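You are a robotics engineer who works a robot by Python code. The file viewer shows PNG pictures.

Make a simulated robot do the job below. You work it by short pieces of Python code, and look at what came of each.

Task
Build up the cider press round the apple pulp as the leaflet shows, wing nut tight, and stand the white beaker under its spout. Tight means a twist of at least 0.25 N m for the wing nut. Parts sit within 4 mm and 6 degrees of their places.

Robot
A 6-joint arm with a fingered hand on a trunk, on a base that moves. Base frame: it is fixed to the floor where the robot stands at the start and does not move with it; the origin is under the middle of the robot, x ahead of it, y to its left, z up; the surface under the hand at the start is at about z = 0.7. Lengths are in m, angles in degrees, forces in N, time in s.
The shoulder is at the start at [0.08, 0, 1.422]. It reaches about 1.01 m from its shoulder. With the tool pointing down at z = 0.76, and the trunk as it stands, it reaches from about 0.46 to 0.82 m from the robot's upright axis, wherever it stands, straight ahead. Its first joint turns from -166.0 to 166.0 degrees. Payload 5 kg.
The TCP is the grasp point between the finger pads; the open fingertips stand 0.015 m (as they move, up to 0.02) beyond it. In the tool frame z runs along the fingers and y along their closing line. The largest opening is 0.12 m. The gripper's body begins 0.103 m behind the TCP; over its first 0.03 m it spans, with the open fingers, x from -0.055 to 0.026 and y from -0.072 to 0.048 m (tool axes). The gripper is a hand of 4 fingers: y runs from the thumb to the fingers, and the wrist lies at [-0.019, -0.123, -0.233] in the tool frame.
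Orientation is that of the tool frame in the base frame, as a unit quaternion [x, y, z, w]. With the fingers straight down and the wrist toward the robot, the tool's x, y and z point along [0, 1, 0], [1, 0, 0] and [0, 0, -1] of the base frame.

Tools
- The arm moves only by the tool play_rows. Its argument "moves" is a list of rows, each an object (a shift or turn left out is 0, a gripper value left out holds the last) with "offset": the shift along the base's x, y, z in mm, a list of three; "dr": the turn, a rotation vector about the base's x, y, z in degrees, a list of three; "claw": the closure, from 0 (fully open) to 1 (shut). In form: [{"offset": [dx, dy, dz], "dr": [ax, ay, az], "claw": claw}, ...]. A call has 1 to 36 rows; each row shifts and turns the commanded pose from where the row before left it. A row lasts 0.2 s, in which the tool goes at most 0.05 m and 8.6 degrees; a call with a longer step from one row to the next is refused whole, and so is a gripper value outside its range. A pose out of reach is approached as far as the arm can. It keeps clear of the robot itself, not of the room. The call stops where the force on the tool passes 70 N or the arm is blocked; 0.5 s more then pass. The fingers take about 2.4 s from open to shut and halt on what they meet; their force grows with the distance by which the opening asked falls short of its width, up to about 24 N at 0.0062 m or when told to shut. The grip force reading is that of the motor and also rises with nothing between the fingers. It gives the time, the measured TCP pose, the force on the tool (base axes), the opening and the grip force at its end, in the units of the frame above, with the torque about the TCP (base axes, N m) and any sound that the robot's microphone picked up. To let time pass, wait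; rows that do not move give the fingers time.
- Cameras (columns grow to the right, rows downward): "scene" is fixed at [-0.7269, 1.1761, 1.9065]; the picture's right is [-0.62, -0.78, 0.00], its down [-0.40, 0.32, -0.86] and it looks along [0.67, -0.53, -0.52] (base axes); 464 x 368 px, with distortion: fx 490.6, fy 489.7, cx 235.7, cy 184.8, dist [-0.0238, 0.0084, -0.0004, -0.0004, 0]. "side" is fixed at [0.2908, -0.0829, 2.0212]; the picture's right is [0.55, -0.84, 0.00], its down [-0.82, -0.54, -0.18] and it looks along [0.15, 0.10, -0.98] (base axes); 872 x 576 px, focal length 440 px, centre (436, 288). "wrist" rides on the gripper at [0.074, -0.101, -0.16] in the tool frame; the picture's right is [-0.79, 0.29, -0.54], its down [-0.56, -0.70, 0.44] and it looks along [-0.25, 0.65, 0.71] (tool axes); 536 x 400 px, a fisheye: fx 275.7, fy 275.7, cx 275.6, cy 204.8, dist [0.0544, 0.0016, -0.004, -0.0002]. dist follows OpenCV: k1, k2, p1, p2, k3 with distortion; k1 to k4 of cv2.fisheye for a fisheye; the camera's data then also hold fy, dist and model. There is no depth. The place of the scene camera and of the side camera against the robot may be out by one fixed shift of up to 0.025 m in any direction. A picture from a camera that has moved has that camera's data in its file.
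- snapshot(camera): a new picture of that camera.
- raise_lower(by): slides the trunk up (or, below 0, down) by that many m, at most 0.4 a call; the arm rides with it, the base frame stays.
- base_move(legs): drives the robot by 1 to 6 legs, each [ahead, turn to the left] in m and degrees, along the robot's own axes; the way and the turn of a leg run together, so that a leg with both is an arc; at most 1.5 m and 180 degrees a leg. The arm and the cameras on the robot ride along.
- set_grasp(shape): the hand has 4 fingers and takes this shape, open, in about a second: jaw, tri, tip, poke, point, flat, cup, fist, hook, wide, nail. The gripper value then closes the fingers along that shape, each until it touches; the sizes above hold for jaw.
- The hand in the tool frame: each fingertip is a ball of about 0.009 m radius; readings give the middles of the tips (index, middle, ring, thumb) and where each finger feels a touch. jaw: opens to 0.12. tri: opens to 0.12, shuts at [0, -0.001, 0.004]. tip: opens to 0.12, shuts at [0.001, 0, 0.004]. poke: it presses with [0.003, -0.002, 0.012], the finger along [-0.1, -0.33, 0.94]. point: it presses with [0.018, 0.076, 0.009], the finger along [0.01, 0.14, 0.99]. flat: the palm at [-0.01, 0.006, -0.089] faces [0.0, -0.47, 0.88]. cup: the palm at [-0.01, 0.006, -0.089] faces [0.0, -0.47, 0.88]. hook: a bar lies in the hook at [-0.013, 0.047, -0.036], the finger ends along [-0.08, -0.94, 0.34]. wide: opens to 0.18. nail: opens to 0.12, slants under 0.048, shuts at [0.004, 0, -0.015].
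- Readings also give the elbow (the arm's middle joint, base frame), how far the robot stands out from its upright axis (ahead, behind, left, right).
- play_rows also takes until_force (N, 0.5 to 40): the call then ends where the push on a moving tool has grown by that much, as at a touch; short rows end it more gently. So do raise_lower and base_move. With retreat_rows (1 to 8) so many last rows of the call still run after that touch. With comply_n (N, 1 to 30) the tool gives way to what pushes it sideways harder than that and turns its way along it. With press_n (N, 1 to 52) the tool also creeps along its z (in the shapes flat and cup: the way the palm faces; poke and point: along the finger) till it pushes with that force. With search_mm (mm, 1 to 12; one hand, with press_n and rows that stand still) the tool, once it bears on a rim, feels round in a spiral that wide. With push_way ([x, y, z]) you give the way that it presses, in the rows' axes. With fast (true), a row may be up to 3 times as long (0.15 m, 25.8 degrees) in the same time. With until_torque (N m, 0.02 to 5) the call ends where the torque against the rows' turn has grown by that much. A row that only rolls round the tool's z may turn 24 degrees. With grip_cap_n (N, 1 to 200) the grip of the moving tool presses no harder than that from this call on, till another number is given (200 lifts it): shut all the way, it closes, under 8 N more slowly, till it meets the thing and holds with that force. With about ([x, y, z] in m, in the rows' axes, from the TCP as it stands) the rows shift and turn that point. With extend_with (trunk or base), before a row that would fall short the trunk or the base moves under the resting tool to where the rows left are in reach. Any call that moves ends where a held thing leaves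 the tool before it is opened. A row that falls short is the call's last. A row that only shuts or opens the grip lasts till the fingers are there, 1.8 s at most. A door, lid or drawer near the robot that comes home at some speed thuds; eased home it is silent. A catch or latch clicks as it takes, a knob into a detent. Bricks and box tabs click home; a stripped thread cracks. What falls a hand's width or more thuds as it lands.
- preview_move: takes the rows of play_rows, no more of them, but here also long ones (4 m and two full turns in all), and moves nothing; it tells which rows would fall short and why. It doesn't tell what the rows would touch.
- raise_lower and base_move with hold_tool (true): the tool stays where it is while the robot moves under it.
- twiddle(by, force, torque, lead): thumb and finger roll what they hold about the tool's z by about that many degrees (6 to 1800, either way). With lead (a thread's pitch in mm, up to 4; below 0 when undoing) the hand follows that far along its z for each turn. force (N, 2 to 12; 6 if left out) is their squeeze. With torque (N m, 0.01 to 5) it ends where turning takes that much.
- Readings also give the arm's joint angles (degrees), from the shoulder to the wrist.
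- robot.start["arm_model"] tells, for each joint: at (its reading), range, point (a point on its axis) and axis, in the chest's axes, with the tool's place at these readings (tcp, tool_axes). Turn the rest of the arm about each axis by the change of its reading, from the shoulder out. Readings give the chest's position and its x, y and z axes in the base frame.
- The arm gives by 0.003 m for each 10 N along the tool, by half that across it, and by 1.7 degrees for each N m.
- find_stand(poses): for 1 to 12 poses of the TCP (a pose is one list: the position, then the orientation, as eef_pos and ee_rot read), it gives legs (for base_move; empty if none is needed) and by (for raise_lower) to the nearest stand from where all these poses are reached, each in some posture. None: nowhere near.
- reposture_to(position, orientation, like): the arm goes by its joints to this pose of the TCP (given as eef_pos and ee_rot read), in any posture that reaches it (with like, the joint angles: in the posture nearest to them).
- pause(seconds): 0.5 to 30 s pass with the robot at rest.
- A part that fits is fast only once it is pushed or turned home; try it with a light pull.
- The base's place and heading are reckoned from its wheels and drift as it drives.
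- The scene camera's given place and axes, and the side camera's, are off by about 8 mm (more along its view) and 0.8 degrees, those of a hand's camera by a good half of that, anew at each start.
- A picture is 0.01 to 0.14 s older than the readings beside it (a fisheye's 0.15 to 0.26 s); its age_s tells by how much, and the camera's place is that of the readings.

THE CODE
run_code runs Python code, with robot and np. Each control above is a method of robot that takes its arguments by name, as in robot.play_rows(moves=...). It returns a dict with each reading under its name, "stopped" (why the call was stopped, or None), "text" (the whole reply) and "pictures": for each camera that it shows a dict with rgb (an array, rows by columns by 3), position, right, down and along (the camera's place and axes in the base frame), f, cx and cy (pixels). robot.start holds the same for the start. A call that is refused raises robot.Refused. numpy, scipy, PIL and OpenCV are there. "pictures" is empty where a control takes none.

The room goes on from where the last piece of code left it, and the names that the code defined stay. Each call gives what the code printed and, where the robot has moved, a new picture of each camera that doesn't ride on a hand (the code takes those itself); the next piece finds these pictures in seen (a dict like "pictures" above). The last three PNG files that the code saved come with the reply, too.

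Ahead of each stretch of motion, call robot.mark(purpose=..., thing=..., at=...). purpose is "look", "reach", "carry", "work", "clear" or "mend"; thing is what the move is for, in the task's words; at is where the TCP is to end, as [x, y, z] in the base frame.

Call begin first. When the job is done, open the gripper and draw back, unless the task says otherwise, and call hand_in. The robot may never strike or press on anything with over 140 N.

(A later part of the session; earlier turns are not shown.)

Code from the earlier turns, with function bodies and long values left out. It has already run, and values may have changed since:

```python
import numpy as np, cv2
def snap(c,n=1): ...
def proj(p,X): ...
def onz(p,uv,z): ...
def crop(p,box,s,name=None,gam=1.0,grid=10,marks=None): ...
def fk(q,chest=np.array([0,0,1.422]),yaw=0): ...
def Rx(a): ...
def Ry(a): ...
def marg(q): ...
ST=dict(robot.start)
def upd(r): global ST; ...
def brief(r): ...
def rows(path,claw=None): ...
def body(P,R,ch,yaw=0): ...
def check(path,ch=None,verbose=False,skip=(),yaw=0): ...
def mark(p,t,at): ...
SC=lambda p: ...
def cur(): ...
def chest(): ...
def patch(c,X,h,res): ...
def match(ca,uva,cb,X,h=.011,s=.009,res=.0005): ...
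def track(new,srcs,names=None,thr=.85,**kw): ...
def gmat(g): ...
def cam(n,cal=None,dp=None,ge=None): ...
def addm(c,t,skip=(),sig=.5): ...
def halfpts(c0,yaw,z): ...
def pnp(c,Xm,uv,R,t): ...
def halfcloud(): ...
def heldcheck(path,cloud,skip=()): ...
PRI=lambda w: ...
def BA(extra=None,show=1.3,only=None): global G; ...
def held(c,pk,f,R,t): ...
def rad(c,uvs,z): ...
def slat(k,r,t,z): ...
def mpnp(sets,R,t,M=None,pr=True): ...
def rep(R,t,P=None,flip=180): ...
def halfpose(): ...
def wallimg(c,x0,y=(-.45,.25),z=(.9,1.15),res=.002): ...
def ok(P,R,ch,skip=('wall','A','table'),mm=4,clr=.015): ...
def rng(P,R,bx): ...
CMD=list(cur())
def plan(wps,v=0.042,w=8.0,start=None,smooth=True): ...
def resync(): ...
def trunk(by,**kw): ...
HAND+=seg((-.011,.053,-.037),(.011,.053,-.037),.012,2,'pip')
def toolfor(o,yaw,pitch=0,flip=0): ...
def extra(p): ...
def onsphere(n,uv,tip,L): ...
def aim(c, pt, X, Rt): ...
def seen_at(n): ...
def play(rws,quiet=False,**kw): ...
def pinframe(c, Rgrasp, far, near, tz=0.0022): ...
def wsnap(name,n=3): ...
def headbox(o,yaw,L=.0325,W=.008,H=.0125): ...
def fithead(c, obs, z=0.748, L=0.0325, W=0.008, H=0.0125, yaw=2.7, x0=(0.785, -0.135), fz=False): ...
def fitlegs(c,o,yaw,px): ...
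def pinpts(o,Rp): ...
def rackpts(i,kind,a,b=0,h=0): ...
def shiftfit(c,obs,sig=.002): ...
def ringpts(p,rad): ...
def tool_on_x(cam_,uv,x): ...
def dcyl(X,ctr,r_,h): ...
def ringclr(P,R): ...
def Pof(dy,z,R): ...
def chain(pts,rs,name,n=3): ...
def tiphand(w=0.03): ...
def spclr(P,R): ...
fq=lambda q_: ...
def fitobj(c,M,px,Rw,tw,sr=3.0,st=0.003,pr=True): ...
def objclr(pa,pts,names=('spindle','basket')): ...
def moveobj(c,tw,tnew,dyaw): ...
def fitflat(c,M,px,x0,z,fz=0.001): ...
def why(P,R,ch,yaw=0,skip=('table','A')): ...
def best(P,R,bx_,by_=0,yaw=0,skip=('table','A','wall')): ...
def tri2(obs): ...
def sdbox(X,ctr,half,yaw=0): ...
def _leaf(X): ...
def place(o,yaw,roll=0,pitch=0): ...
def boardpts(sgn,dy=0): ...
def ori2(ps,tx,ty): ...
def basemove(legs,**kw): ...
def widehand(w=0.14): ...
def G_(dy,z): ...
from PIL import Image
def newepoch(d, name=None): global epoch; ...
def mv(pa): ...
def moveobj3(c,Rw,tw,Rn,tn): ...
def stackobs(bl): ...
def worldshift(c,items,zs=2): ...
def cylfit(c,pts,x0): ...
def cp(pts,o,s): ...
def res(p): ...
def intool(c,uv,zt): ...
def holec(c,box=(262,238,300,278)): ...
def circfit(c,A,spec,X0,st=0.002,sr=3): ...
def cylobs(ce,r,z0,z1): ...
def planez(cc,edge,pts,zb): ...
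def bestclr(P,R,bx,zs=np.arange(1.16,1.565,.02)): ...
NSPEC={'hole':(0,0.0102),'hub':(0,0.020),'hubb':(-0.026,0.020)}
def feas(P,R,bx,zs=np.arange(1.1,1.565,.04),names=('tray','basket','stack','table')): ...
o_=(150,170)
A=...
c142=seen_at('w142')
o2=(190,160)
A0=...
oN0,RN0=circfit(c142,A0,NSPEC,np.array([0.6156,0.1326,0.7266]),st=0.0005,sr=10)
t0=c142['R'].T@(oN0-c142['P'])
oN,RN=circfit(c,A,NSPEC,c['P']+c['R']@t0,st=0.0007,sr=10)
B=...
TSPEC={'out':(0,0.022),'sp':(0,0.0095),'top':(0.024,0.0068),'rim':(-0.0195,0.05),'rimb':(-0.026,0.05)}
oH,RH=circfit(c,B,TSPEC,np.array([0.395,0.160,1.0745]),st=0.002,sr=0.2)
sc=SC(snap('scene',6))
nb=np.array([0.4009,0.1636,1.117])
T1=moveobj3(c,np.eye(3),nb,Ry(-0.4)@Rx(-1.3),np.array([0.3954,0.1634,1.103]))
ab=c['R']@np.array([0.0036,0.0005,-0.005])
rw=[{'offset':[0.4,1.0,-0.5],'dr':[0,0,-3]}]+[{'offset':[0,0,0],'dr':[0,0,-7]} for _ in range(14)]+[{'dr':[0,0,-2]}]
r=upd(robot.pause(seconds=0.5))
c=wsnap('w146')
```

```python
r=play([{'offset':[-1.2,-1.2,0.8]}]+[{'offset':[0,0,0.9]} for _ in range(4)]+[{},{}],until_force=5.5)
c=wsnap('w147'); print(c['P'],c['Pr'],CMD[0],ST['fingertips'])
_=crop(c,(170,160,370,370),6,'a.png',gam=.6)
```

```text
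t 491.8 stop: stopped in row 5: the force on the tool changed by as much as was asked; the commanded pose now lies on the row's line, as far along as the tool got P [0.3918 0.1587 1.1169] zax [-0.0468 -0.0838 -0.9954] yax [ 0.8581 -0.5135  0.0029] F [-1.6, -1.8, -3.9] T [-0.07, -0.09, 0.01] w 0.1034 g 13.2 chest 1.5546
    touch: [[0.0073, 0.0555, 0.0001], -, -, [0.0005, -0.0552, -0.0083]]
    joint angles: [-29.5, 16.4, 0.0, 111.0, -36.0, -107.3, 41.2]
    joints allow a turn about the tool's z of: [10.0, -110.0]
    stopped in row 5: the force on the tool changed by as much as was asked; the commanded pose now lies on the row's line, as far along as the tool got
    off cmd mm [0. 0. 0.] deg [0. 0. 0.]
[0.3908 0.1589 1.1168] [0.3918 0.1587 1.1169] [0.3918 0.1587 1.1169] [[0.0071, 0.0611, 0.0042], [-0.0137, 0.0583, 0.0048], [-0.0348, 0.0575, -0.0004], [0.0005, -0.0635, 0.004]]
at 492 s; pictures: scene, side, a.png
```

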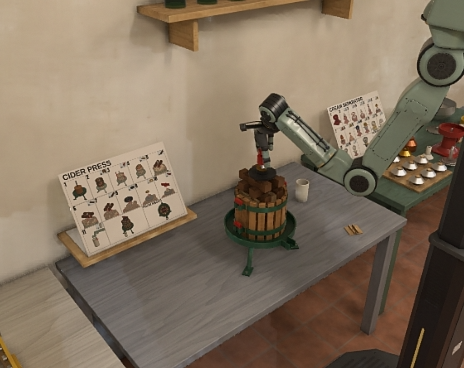

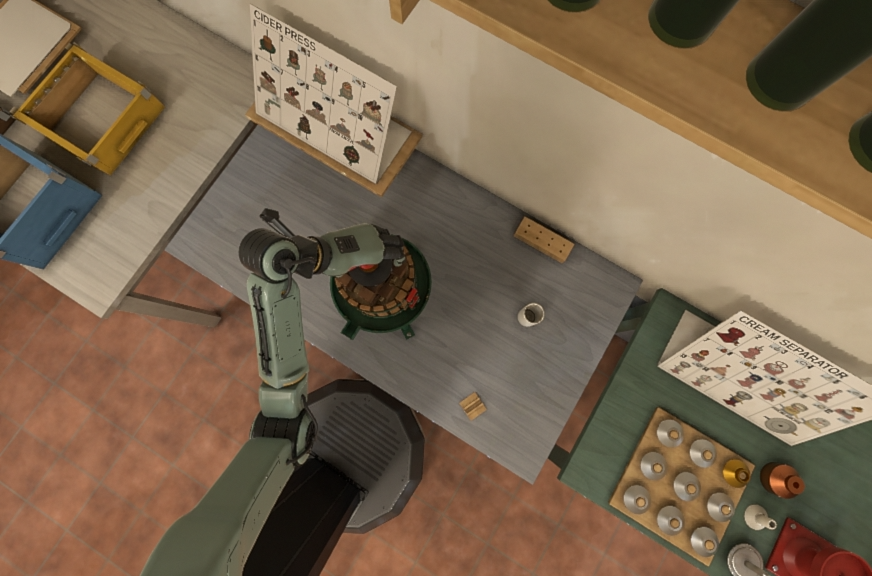

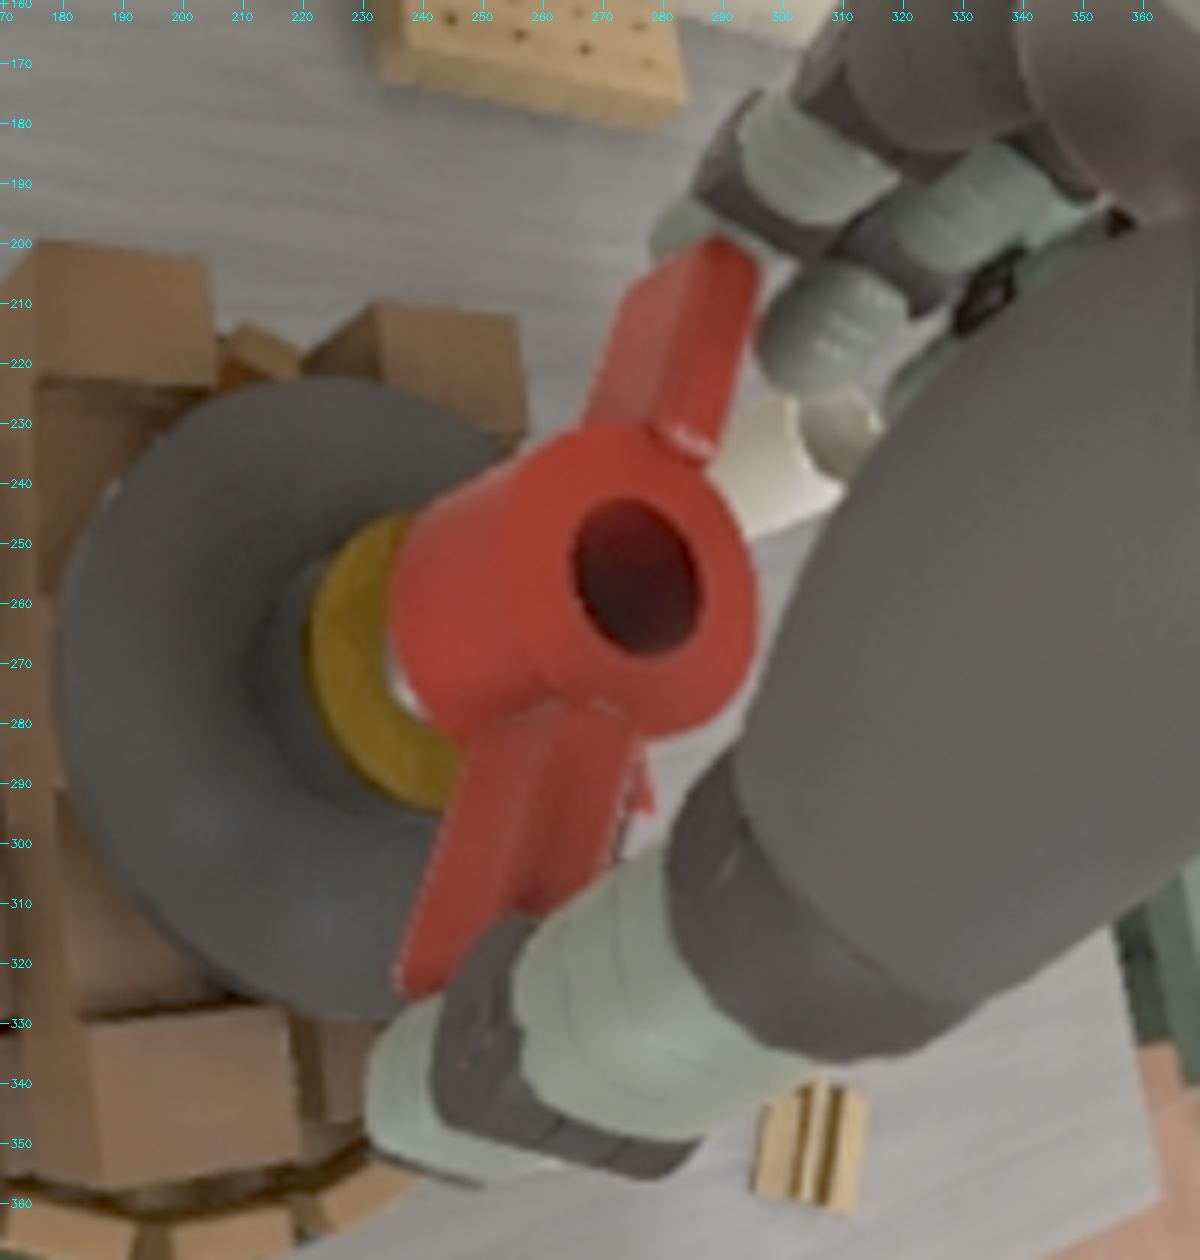

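```python
AX=np.array([0.3948,0.1622,0]); HAND[:]=widehand(0.125)
P0,R0_=CMD[0].copy(),CMD[1].copy(); Rc=ori2(12,0,0)
Ph=AX+[0.042*np.cos(np.radians(15)),0.042*np.sin(np.radians(15)),1.155]-Rc@[0.004,0.001,0]
pa=plan([(P0+[0.003,0,0.03],ori2(-29,0,-4),.016),(Ph,Rc)]); check(pa)
for th in range(0,360,60):
    P=AX+[0.042*np.cos(np.radians(th)),0.042*np.sin(np.radians(th)),1.116]; q,S=body(P,Rc,chest()); print(th,np.round(q),round(marg(q)),np.round(fk(q,np.zeros(3))[2][3][0],3))
pv=robot.preview_move(moves=rows(pa))['text']; print(pv[:40])
if 'every row' in pv:
    mark('clear','wing nut',Ph)
    r=play([{'claw':0.30}]); 
    if not r.get('touch'):
        mark('reach','wing nut',Ph-[0,0,.04])
        r=play(rows(pa,0.30))
        r=upd(robot.set_grasp(shape='poke')); print(r['text'][:700])
        upd(robot.pause(seconds=0.5))
        c=wsnap('w148'); print(c['P'],c['Pr'],CMD[0],ST['fingertips'])
        _=crop(c,(100,130,420,400),4,'a.png',gam=.6)
        _=crop(SC(snap('scene',6)),(220,110,310,195),11,'b.png',gam=.7)
```

```text
rows 10 joint margin (np.float64(6.5), 3, array([ -28.,   18.,    0.,  114.,  -34., -108.,   37.])) elbow (np.float64(0.212), np.float64(0.075), 0) {}
0 [-15.  15.   0. 113.  -2. -91.   2.] 24 0.219
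60 [-20.  14.   0. 114.  -5. -92.   7.] 23 0.208
120 [-23.   9.   0. 121.  -6. -94.   8.] 21 0.176
180 [-19.   5.   0. 126.  -4. -95.   5.] 20 0.151
240 [-12.   7.   0. 125.  -0. -94.   0.] 21 0.163
300 [-11.  12.   0. 118.   1. -92.  -1.] 23 0.198
every row is in reach
fingertips at the 
t 493.3 stop: None P [0.3918 0.1591 1.1173] zax [-0.0505 -0.0813 -0.9954] yax [ 0.858  -0.5137 -0.0016] F [-0.8, 0.0, -0.1] T [-0.02, 0.03, -0.02] w 0.1256 g 0.1 chest 1.5545
    mean force: [-0.58, -0.29, -0.92]
    joint angles: [-29.5, 16.5, 0.0, 110.9, -35.9, -107.5, 41.1]
    joints allow a turn about the tool's z of: [10.0, -110.0]
    off cmd mm [0.  0.4 0.4] deg [ 0.1  0.2 -0. ]
t 495.7 stop: None P [0.4357 0.1695 1.1544] zax [-0.006  -0.0106 -0.9999] yax [ 0.9791  0.2033 -0.0081] F [0.1, -0.5, -0.3] T [-0.01, 0.02, -0.03] w 0.1255 g 0.1 chest 1.5545
    joint angles: [-16.1, 18.6, 0.0, 115.2, -2.9, -97.3, 2.7]
    joints allow a turn about the tool's z of: [60.0, -80.0]
    off cmd mm [ 0.5  0.5 -0.6] deg [-0.6  0.3 -0.3]
t: 497.3
eef_pos: [0.4363, 0.1674, 1.1548]
ee_rot: [0.629, 0.777, -0.004, 0.001]
ft_force: [-0.4, -0.6, 0.5]
wrist_torque: [-0.02, 0.0, 0.0]
grip_width: 0.0
grasp_force: 0.1
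shape: poke
fingertips: [[0.003, 0.0073, 0.0066], [-0.0118, -0.004, -0.0489], [-0.0334, -0.0092, -0.0578], [0.0124, 0.0004, -0.0468]]
joint angles: [-16.2, 18.5, 0.0, 115.3, -3.0, -97.2, 2.9]
elbow: [0.0624, 0.0452, 1.1807]
trunk travel left (down, up): [-0.833, 0.007]
robot x, y, heading: [-0.1808, 0.0021, 0.1]
stands out: [0.674, 0.296, 0.338, 0.338]
chest position: [-0.1798, 0.0007, 1.5545]
chest axes: [[1.0, 0.0012, 0.0001], [-0.0012, 1.0, 0.0], [-0.0001, 0.0, 1.0]]
[0.4348 0.1708 1.1547] [0.4357 0.1694 1.1546] [0.4352 0.1689 1.155 ] [[0.0039, 0.0009, 0.0045], [-0.0118, -0.0035, -0.0557], [-0.0336, -0.0076, -0.0651], [0.0081, -0.0038, -0.0488]]
at 498 s; pictures: scene, side, a.png, b.png
```

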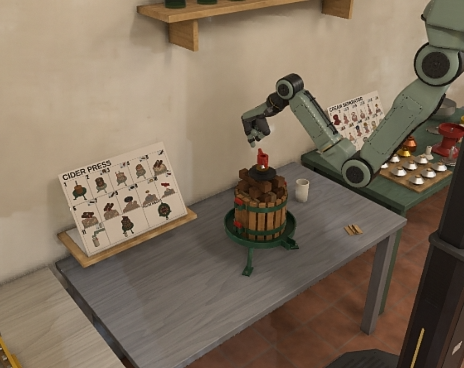

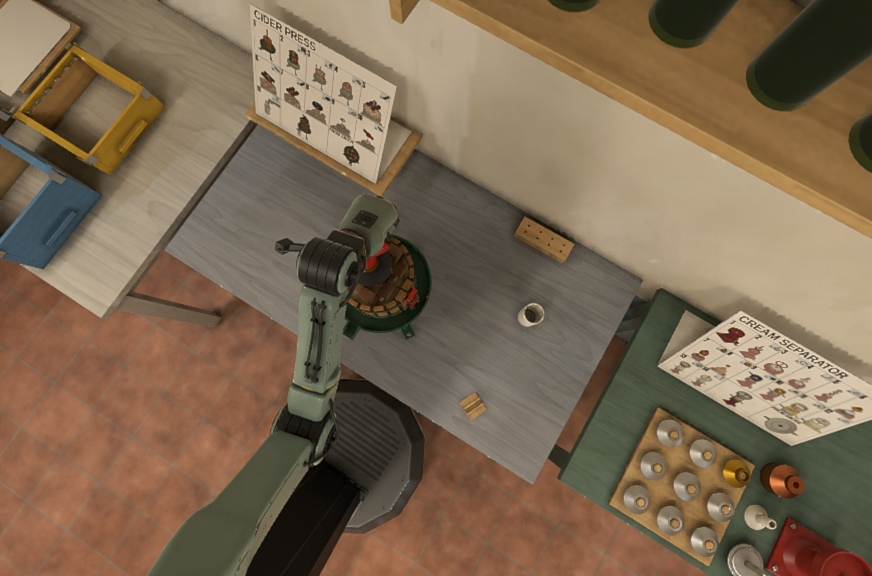

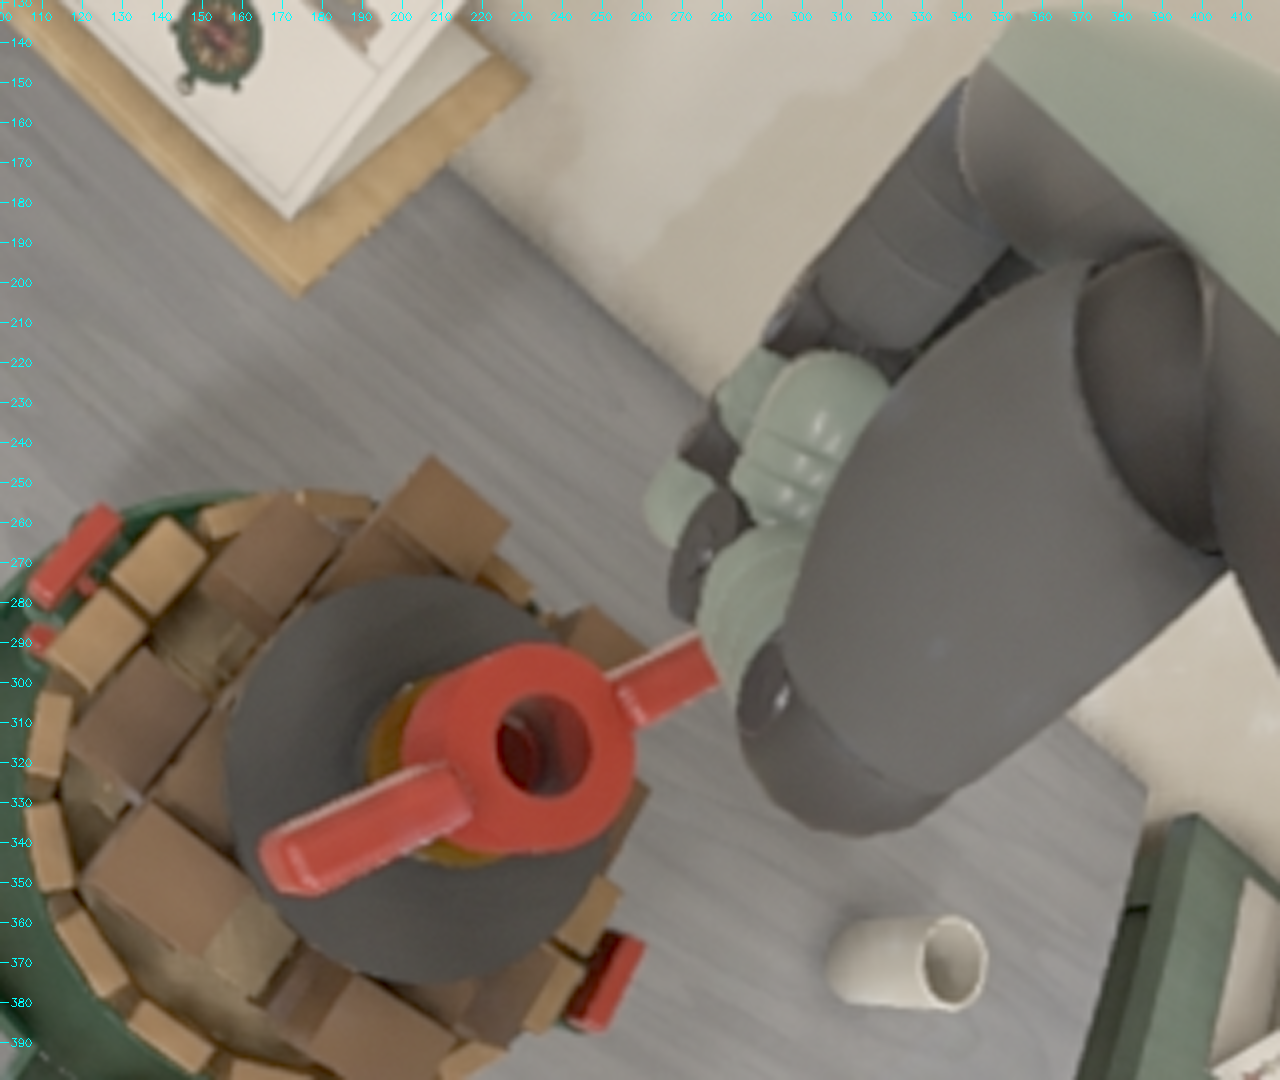

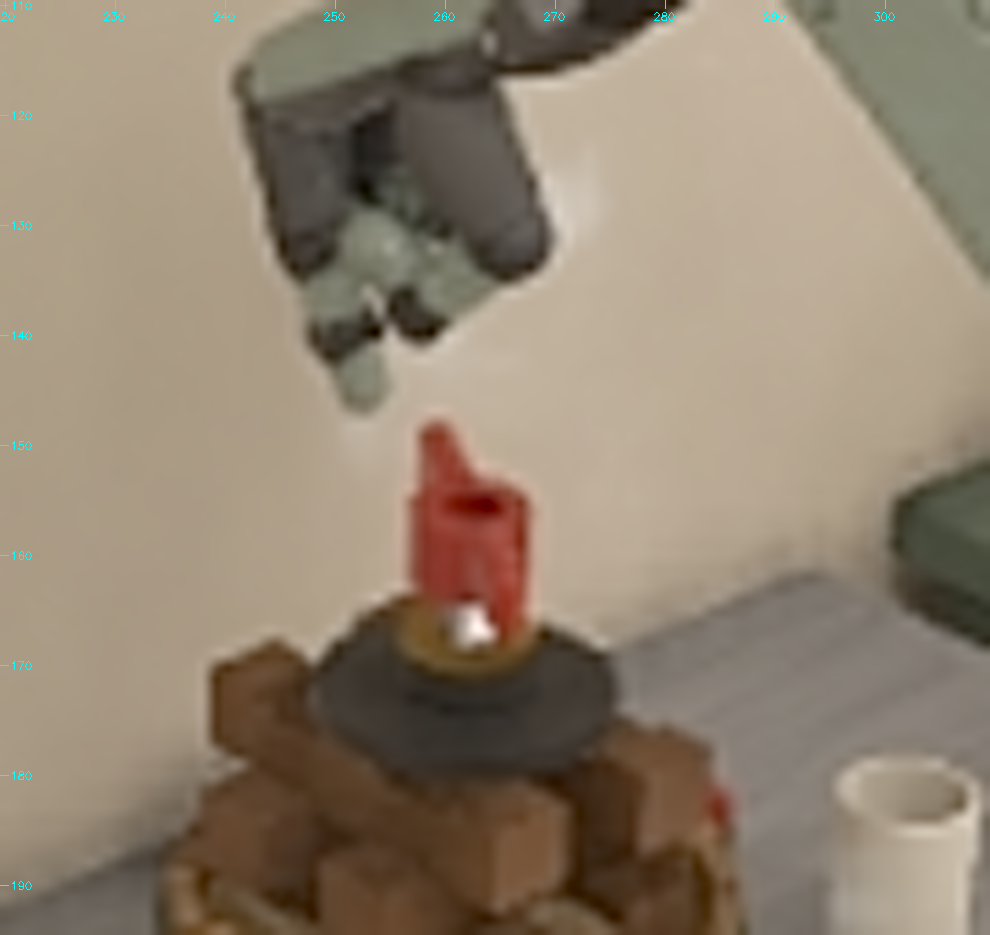

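```python
o_=(100,130)
A={'hole':cp([(496,745),(540,693),(592,745),(548,799),(510,707),(578,708),(512,785),(580,783)],o_,4),'hub':cp([(540,643),(480,665),(600,668),(636,745),(610,820),(540,853),(480,835)],o_,4),'hubb':cp([(403,750),(420,695)],o_,4)}
oN,_=circfit(c,A,NSPEC,np.array([0.395,0.162,1.122]),st=0.002,sr=0.1)
B={'rim':cp([(420,574),(330,595),(530,610)],o_,4),'rimb':cp([(226,750),(270,900),(420,983),(550,950)],o_,4),'out':cp([(372,750),(400,690),(460,862)],o_,4)}
oH,_=circfit(c,B,TSPEC,np.array([0.395,0.162,1.075]),st=0.002,sr=0.1)
E_=onz(c,cp([(708,660),(290,865)],o_,4),oN[2]+.002); print(E_,np.degrees(np.arctan2(*(E_[0]-E_[1])[[1,0]])))
print(c['P']+c['R']@np.array(ST['fingertips'][0]))
```

```text
circ [0.3929 0.1639 1.1232] tilt [ 0. -0.] [-0.4  0.1 -0.  -0.2 -0.2  0.5 -0.1 -0.2  0.1 -0.3  0.3 -0.1 -0.6  0.2  1.4 -0.5  0.3]
circ [0.3938 0.1623 1.0798] tilt [-0.1  0. ] [ 0.8  1.4 -0.9 -0.4  0.1 -0.6  0.1 -0.8 -0.4  2.5]
[[0.4296 0.1449 1.1252]
 [0.3461 0.1893 1.1252]] -27.980576085989302
[0.4348 0.1747 1.1502]
at 498 s; pictures: none, as the robot has not moved
```

```python
AXc=np.array([0.3935,0.163]); off_=CMD[0]-(c['P']+c['R']@np.array([0.0039,0.0009,0.0045]))
CR={'th':16.0,'z':1.1145}
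def tipcmd(th,z,r_=0.043): return np.r_[AXc+r_*np.array([np.cos(np.radians(th)),np.sin(np.radians(th))]),z]+off_
def crank(steps,pitch=0.004,r_=0.043):
    pa=[(CMD[0].copy(),CMD[1].copy())]; th,z=CR['th'],CR['z']
    for s_ in steps:
        th-=s_; z-=pitch*s_/360; pa.append((tipcmd(th,z,r_),CMD[1].copy()))
    return pa,th,z
pa0=plan([(tipcmd(14,1.1145),CMD[1])],v=0.018,smooth=False)
CR['th']=14.0
pa,th,z=crank([6,9,12,16,20]+[24]*19+[18,12,6])
pa=pa0+pa[1:]; print(len(pa),th,z)
mark('work','wing nut',pa[-1][0])
r=play(rows(pa)+[{},{}]); CR.update(th=th,z=z)
c=wsnap('w149'); print(c['P'],c['Pr'],CMD[0],ST['fingertips'])
_=crop(c,(170,130,420,400),4,'a.png',gam=.6)
_=crop(SC(snap('scene',6)),(230,120,300,195),13,'b.png',gam=.7)
```

```text
30 -541.0 1.108333333333334
t 504.1 stop: None P [0.3502 0.1579 1.1111] zax [-0.0079 -0.0065 -0.9999] yax [ 0.9788  0.2048 -0.009 ] F [-0.3, -0.7, 0.1] T [0.01, -0.01, 0.01] w 0.0 g 0.0 chest 1.5545
    mean force: [-0.05, -0.48, 0.49]
    touch: [[0.0113, 0.0073, -0.0073], -, -, -]
    joint angles: [-18.2, 4.8, 0.0, 126.2, -4.0, -94.7, 4.5]
    joints allow a turn about the tool's z of: [60.0, -70.0]
    off cmd mm [-0.7 -0.1 -2.1] deg [-0.4  0.5 -0.2]
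[0.3508 0.1584 1.111 ] [0.3502 0.1579 1.1111] [0.3509 0.158  1.1132] [[0.0037, -0.0014, 0.0037], [-0.0118, -0.0035, -0.0557], [-0.0336, -0.0076, -0.0651], [0.0077, -0.0053, -0.0487]]
at 504 s; pictures: scene, side, a.png, b.png
```

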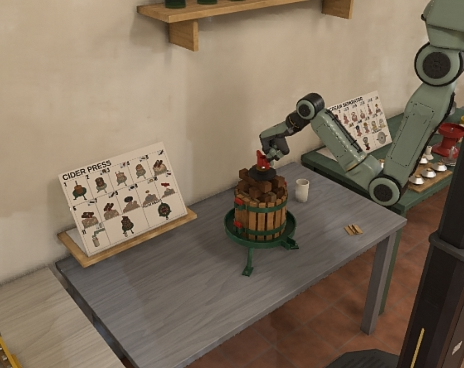

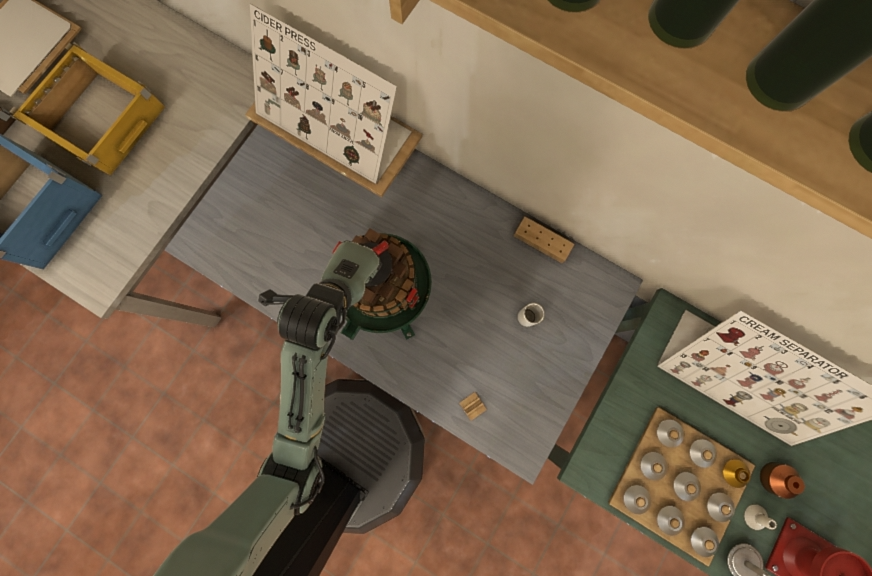

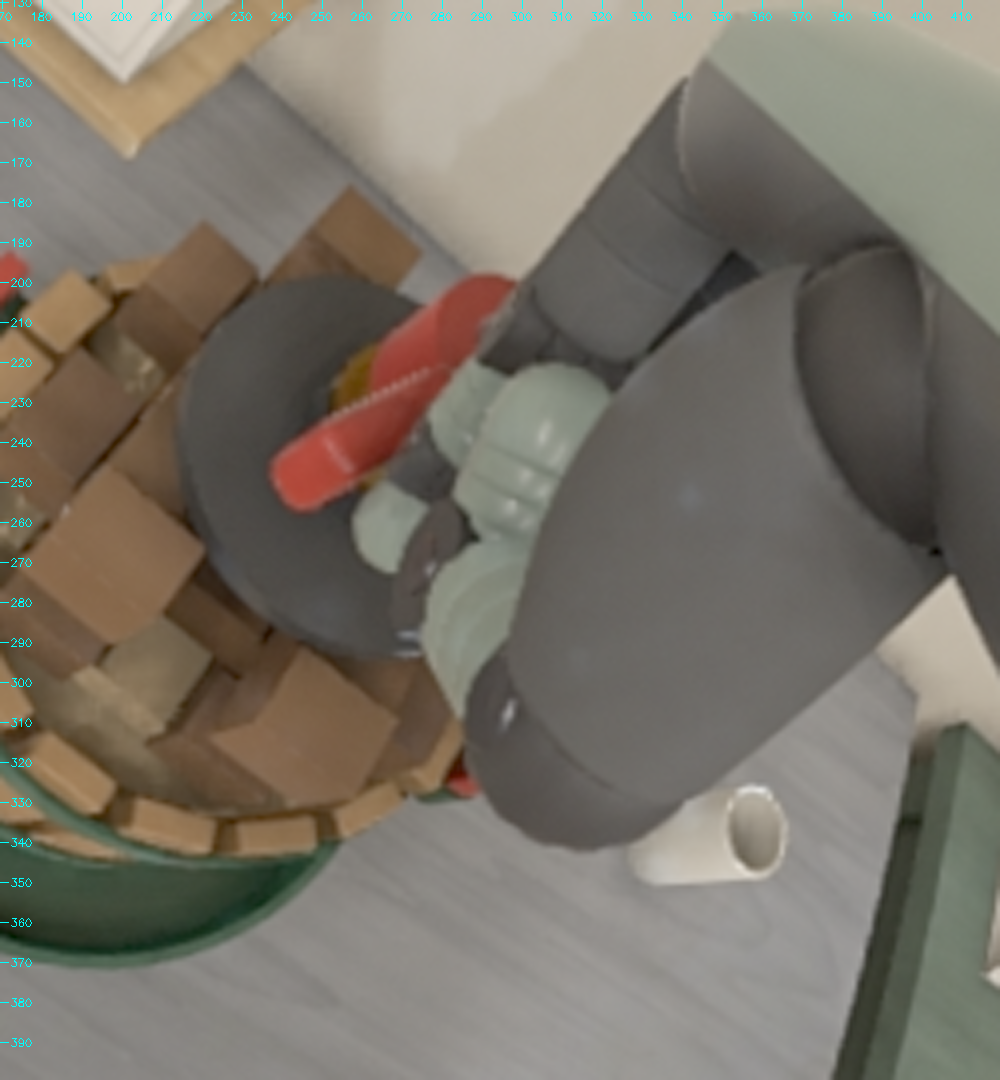

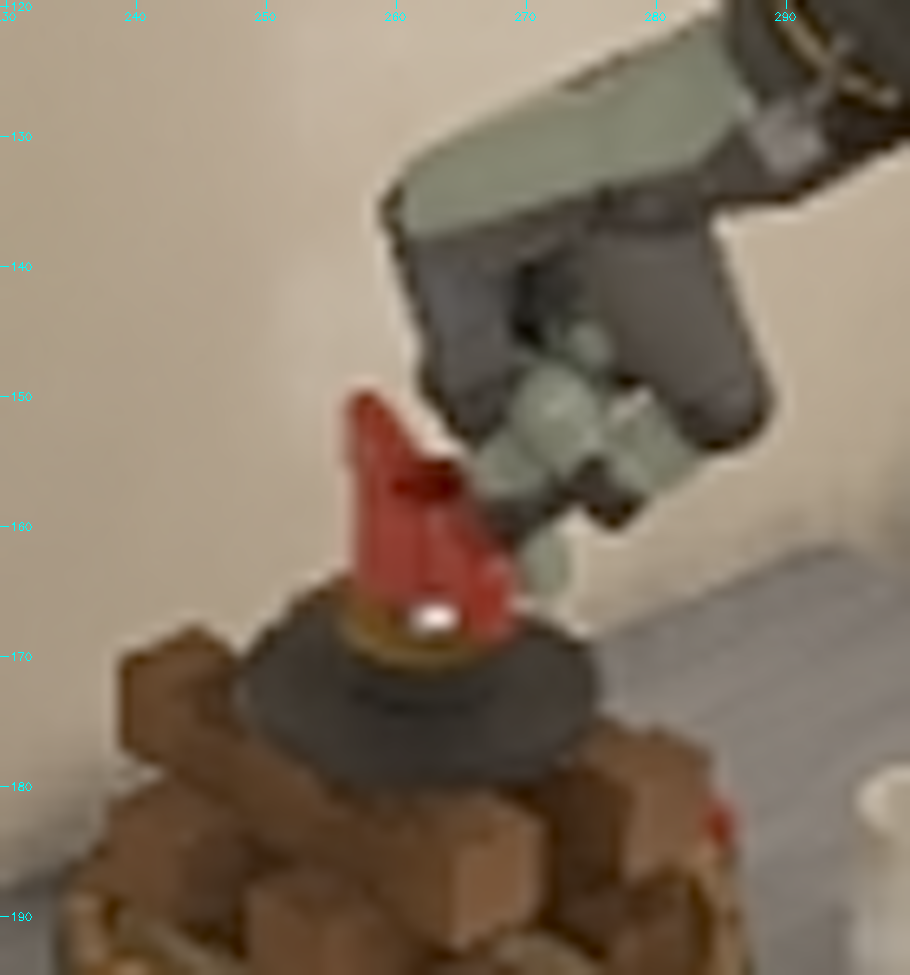

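```python
pa,th,z=crank([8,16,24]+[28]*30+[24,16,8]); print(th,z)
r=play(rows(pa)); CR.update(th=th,z=z)
upd(robot.pause(seconds=0.5))
c=wsnap('w150'); print(c['P'],c['Pr'],CMD[0],ST['fingertips'],ST.get('touch'))
_=crop(c,(110,150,330,350),5,'a.png',gam=.6)
sc=SC(snap('scene',8)); _=crop(sc,(235,135,295,190),16,'b.png',gam=.7)
```

```text
-1477.0 1.097933333333333
t 511.8 stop: None P [0.4275 0.132  1.1033] zax [-0.0066 -0.0049 -1.    ] yax [ 0.9788  0.2048 -0.0075] F [1.1, 0.4, 0.3] T [0.02, 0.02, 0.0] w 0.0 g 0.0 chest 1.5545
    touch: [[-0.0001, -0.0032, 0.0059], -, -, -]
    joint angles: [-11.5, 12.5, 0.0, 114.0, 0.0, -89.9, -0.5]
    joints allow a turn about the tool's z of: [70.0, -80.0]
    off cmd mm [-0.7  0.7  0.5] deg [-0.3  0.4 -0.2]
[0.4279 0.1329 1.1021] [0.4276 0.1322 1.1033] [0.4282 0.1313 1.1028] [[0.0042, 0.0017, 0.0039], [-0.0118, -0.0035, -0.0557], [-0.0336, -0.0076, -0.0651], [0.0085, -0.0032, -0.0491]] [[-0.0001, -0.0032, 0.0059], None, None, None]
at 512 s; pictures: scene, side, a.png, b.png
```

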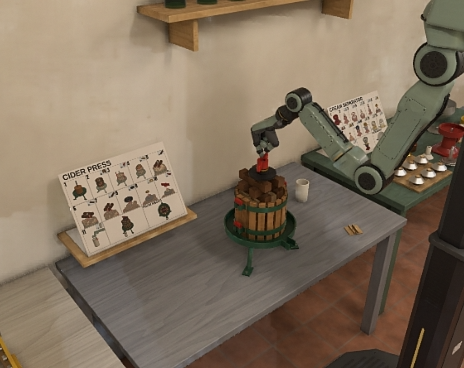

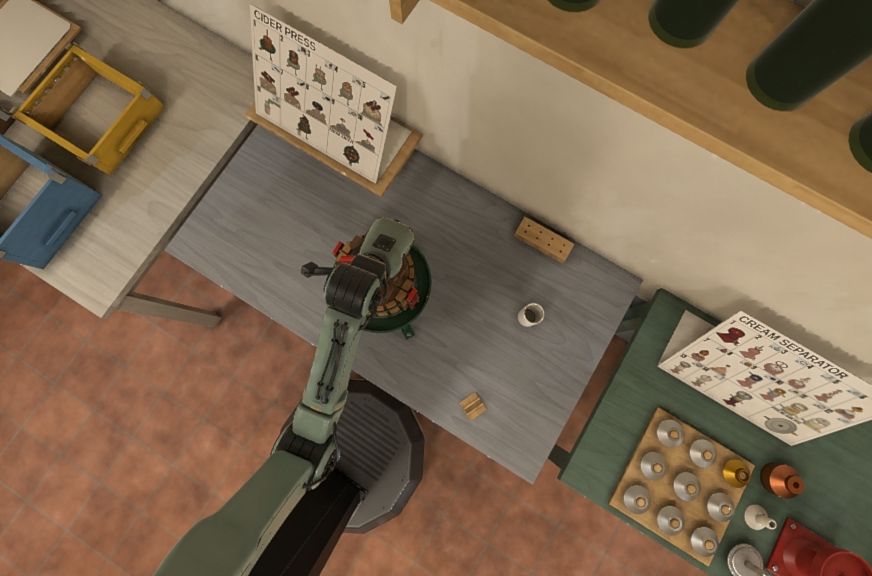

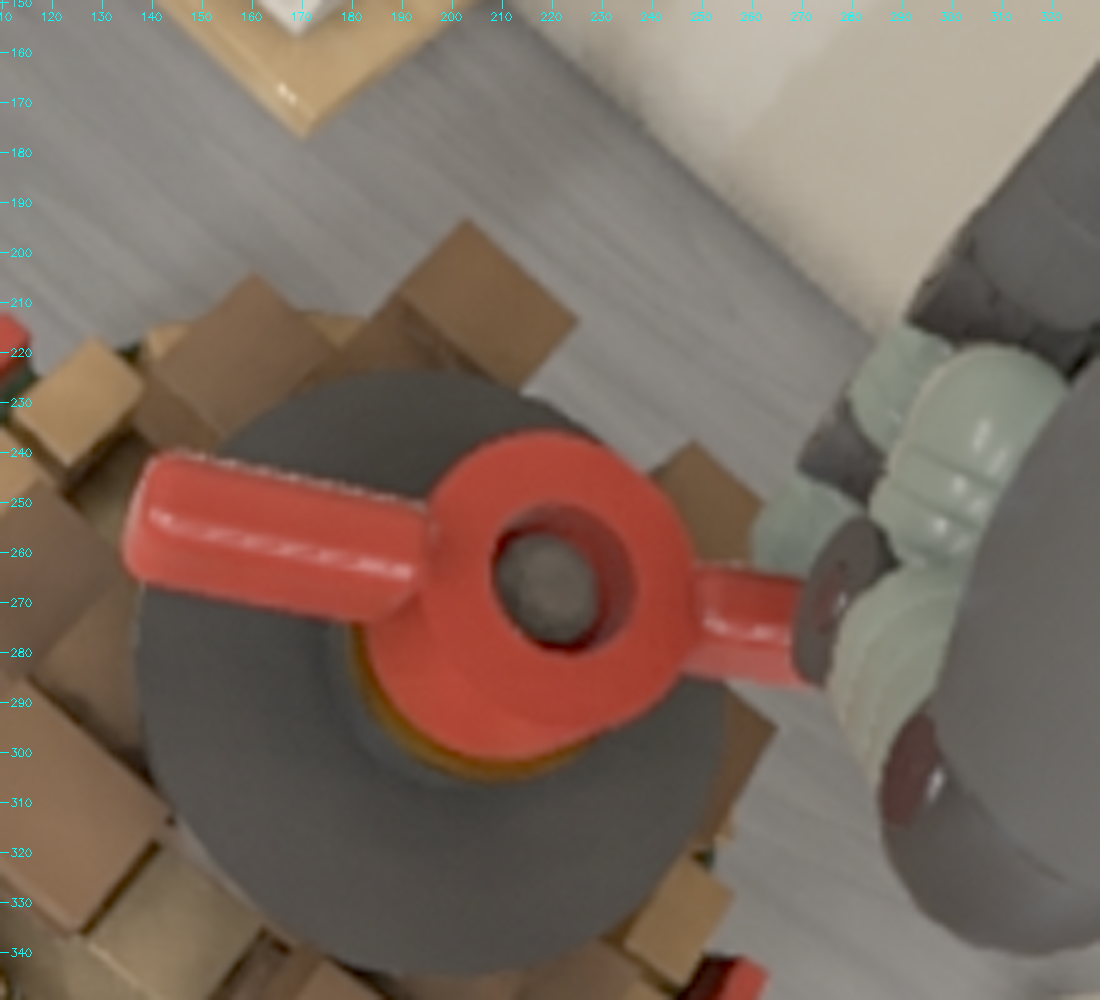

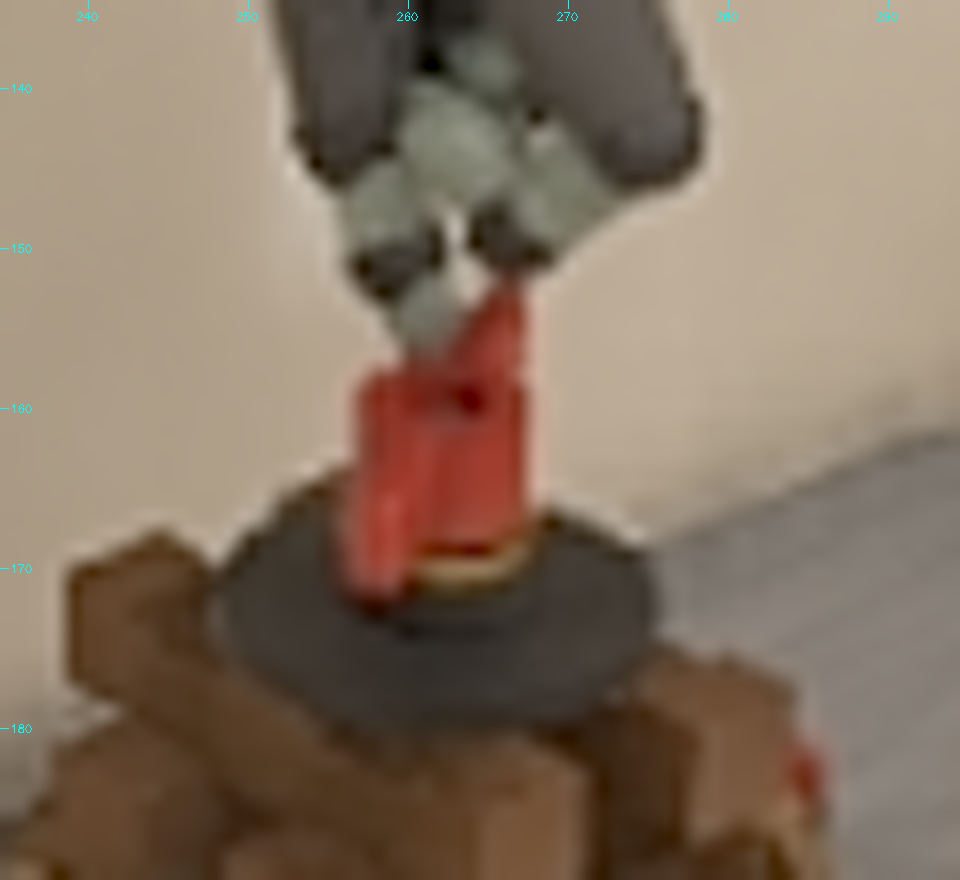

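```python
import inspect
print(CR,AXc,CMD)
print(cur() if callable(cur) else cur)
c=wsnap('w151')
```

```text
{'th': -1477.0, 'z': 1.097933333333333} [0.3935 0.163 ] [array([0.4282, 0.1313, 1.1028]), array([[-0.2079,  0.9781,  0.    ],
       [ 0.9781,  0.2079, -0.    ],
       [ 0.    ,  0.    , -1.    ]])]
(array([0.4276, 0.1322, 1.1033]), array([[-0.2049,  0.9788, -0.0079],
       [ 0.9788,  0.2048, -0.0065],
       [-0.0047, -0.009 , -0.9999]]))
at 512 s; pictures: none, as the robot has not moved
```

View /tmp/w151.png

```text
The path /tmp/w151.png does not exist. Please provide a valid path.
```

```python
u,v=proj(c,np.array([[0.3935,0.163,1.085]]))[0]; print(u,v)
x0=int(max(0,u-90)); y0=int(max(0,v-70))
crop(c,(x0,y0,x0+180,y0+140),6,'a.png',gam=0.7,grid=10)
Image.fromarray(c['rgb']).save('b.png')
```

```text
210.64712960267417 272.9310315173264
at 512 s; pictures: a.png, b.png
```

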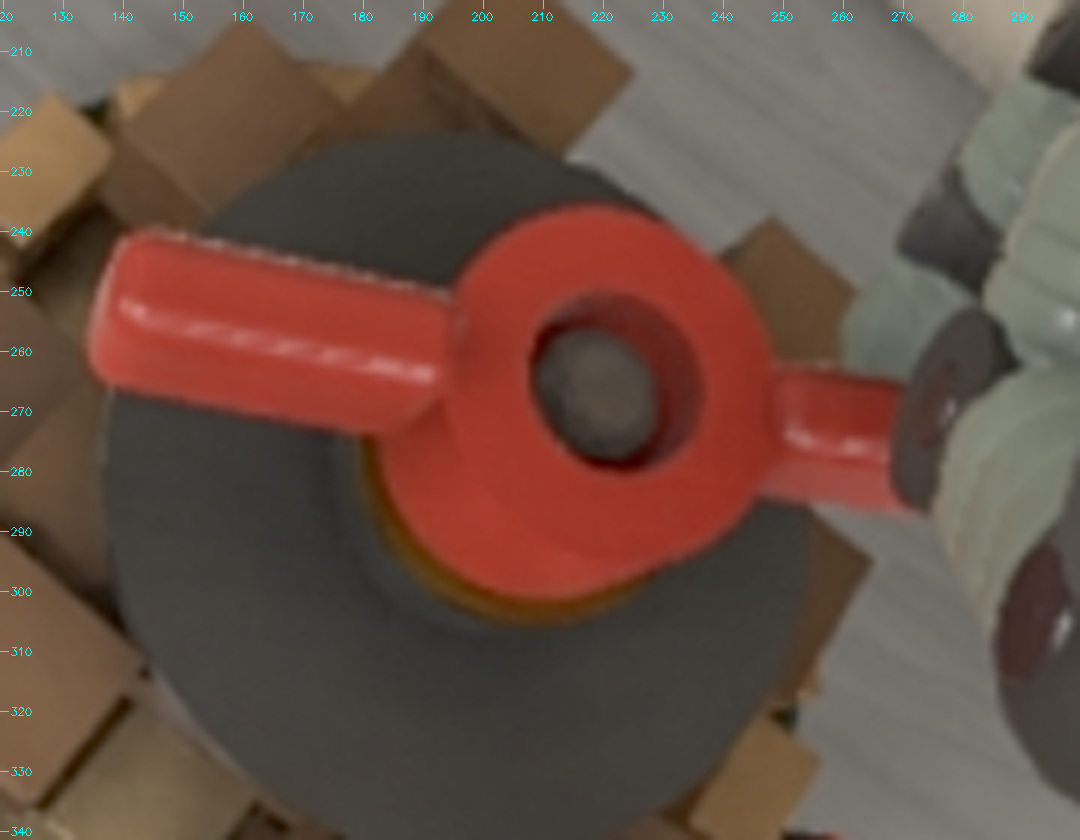

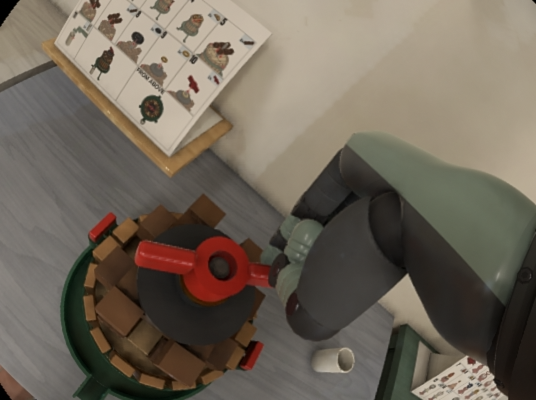

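```python
mark('work','wing nut',tipcmd(CR['th']-200,CR['z']-0.002))
pa,th,z=crank([8]*12+[5]*24)
r=play(rows(pa),until_force=5)
print(r['text'][:900])
if not r['stopped']: CR.update(th=th,z=z)
print(CR)
```

```text
t 520.5 stop: None P [0.3814 0.1978 1.0981] zax [-0.0066 -0.0049 -1.    ] yax [ 0.9788  0.2048 -0.0075] F [-2.2, 0.4, 1.1] T [0.02, -0.02, 0.03] w 0.0 g 0.0 chest 1.5545
    touch: [[0.003, 0.0149, -0.0073], -, -, -]
    joint angles: [-22.3, 9.0, 0.0, 118.1, -6.4, -91.0, 8.1]
    joints allow a turn about the tool's z of: [60.0, -90.0]
    off cmd mm [ 0.1 -0.5 -2.3] deg [-0.3  0.4 -0.2]
t: 520.5
eef_pos: [0.382, 0.1957, 1.0981]
ee_rot: [0.629, 0.777, -0.004, -0.001]
ft_force: [-2.2, 0.4, 1.1]
wrist_torque: [0.02, -0.02, 0.03]
grip_width: 0.0
grasp_force: 0.0
shape: poke
fingertips: [[0.0034, 0.0022, 0.0032], [-0.0118, -0.0035, -0.0557], [-0.0336, -0.0076, -0.0651], [0.0085, -0.0032, -0.0491]]
touch: [[0.003, 0.0149, -0.0073], -, -, -]
joint angles: [-22.3, 9.0, 0.0, 118.1, -6.4, -91.0, 8.1]
elbow: [-0.006, 0.0414, 1.1586]
joints allow a turn about the tool's z of: [60.0, -90.0]
trunk travel left (down, up): [-0.833, 0.007]
robot x, y, heading: [-0.1808, 0.0021, 0.1]
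stands out: [0.617, 0.296, 0.338, 0.338]
chest position: [-0.1799, 0.0007, 1.5545]
chest axes: [[1.0, 0.0012, 0.0002], [-0.0012, 1.0, 0.0], [-0.0002, 0.0, 1.0]]
{'th': -1693.0, 'z': 1.095533333333336}
at 520 s; pictures: scene, side
```

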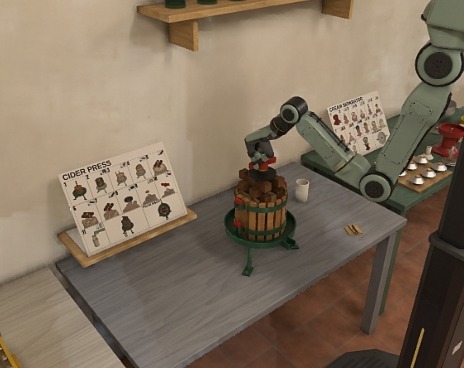

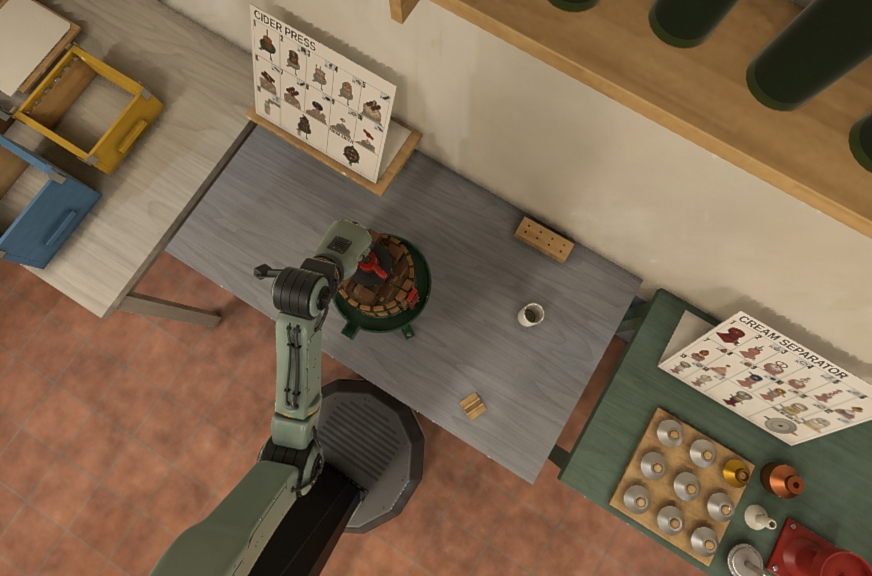

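```python
def nuttorque(F,P):
    d=P[:2]-off_[:2]-AXc
    return float(d[0]*F[1]-d[1]*F[0]), float(np.hypot(*d)), float(np.degrees(np.arctan2(d[1],d[0])))
pa,th,z=crank([3]*36)
r=play(rows(pa),until_force=6)
print(r['text'][:400])
if not r['stopped']: CR.update(th=th,z=z)
print(CR, nuttorque(r['ft_force'],cur()[0]))
```

```text
t 524.1 stop: stopped in row 16: the force on the tool changed by as much as was asked; the commanded pose now lies on the row's line, as far along as the tool got P [0.4094 0.1968 1.0985] zax [-0.0048 -0.009  -0.9999] yax [ 0.9788  0.2048 -0.0065] F [-4.4, 1.2, 1.1] T [0.02, 0.02, 0.02] w 0.0 g 0.1 chest 1.5548
    touch: [[-0.0023, 0.0102, -0.0001], -, -, -]
    joint angles: [-20.7, 12.3, 0.0, 113.7, -5.5, -89.7, 6.9]
    joints allow a turn about the tool's z of: [70.0, -90.0]
    stopped in row 16: the force on the tool changed by as much as was asked; the commanded pose now lies on the row's line, as far along as the tool got
    off cmd mm [0. 0. 0.] deg [0. 0. 0.]
t: 524.1
eef_pos: [0.41, 0.1947, 1.0985]
ee_rot: [0.629, 0.777, -0.005, 0.001]
ft_force: [-4.4, 1.2, 1.1]
wrist_torque: [0.02, 0.02, 0.02]
grip_width: 0.0
grasp_force: 0.1
shape: poke
fingertips: [[0.0044, 0.0016, 0.0039], [-0.0118, -0.0035, -0.0557], [-0.0336, -0.0076, -0.0651], [0.0085, -0.0032, -0.0491]]
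touch: [[-0.0023, 0.0102, -0.0001], -, -, -]
joint angles: [-20.7, 12.3, 0.0, 113.7, -5.5, 
{'th': -1693.0, 'z': 1.095533333333336} (0.19263964355041818, 0.04248696710933364, 68.55208707859794)
at 524 s; pictures: scene, side
```

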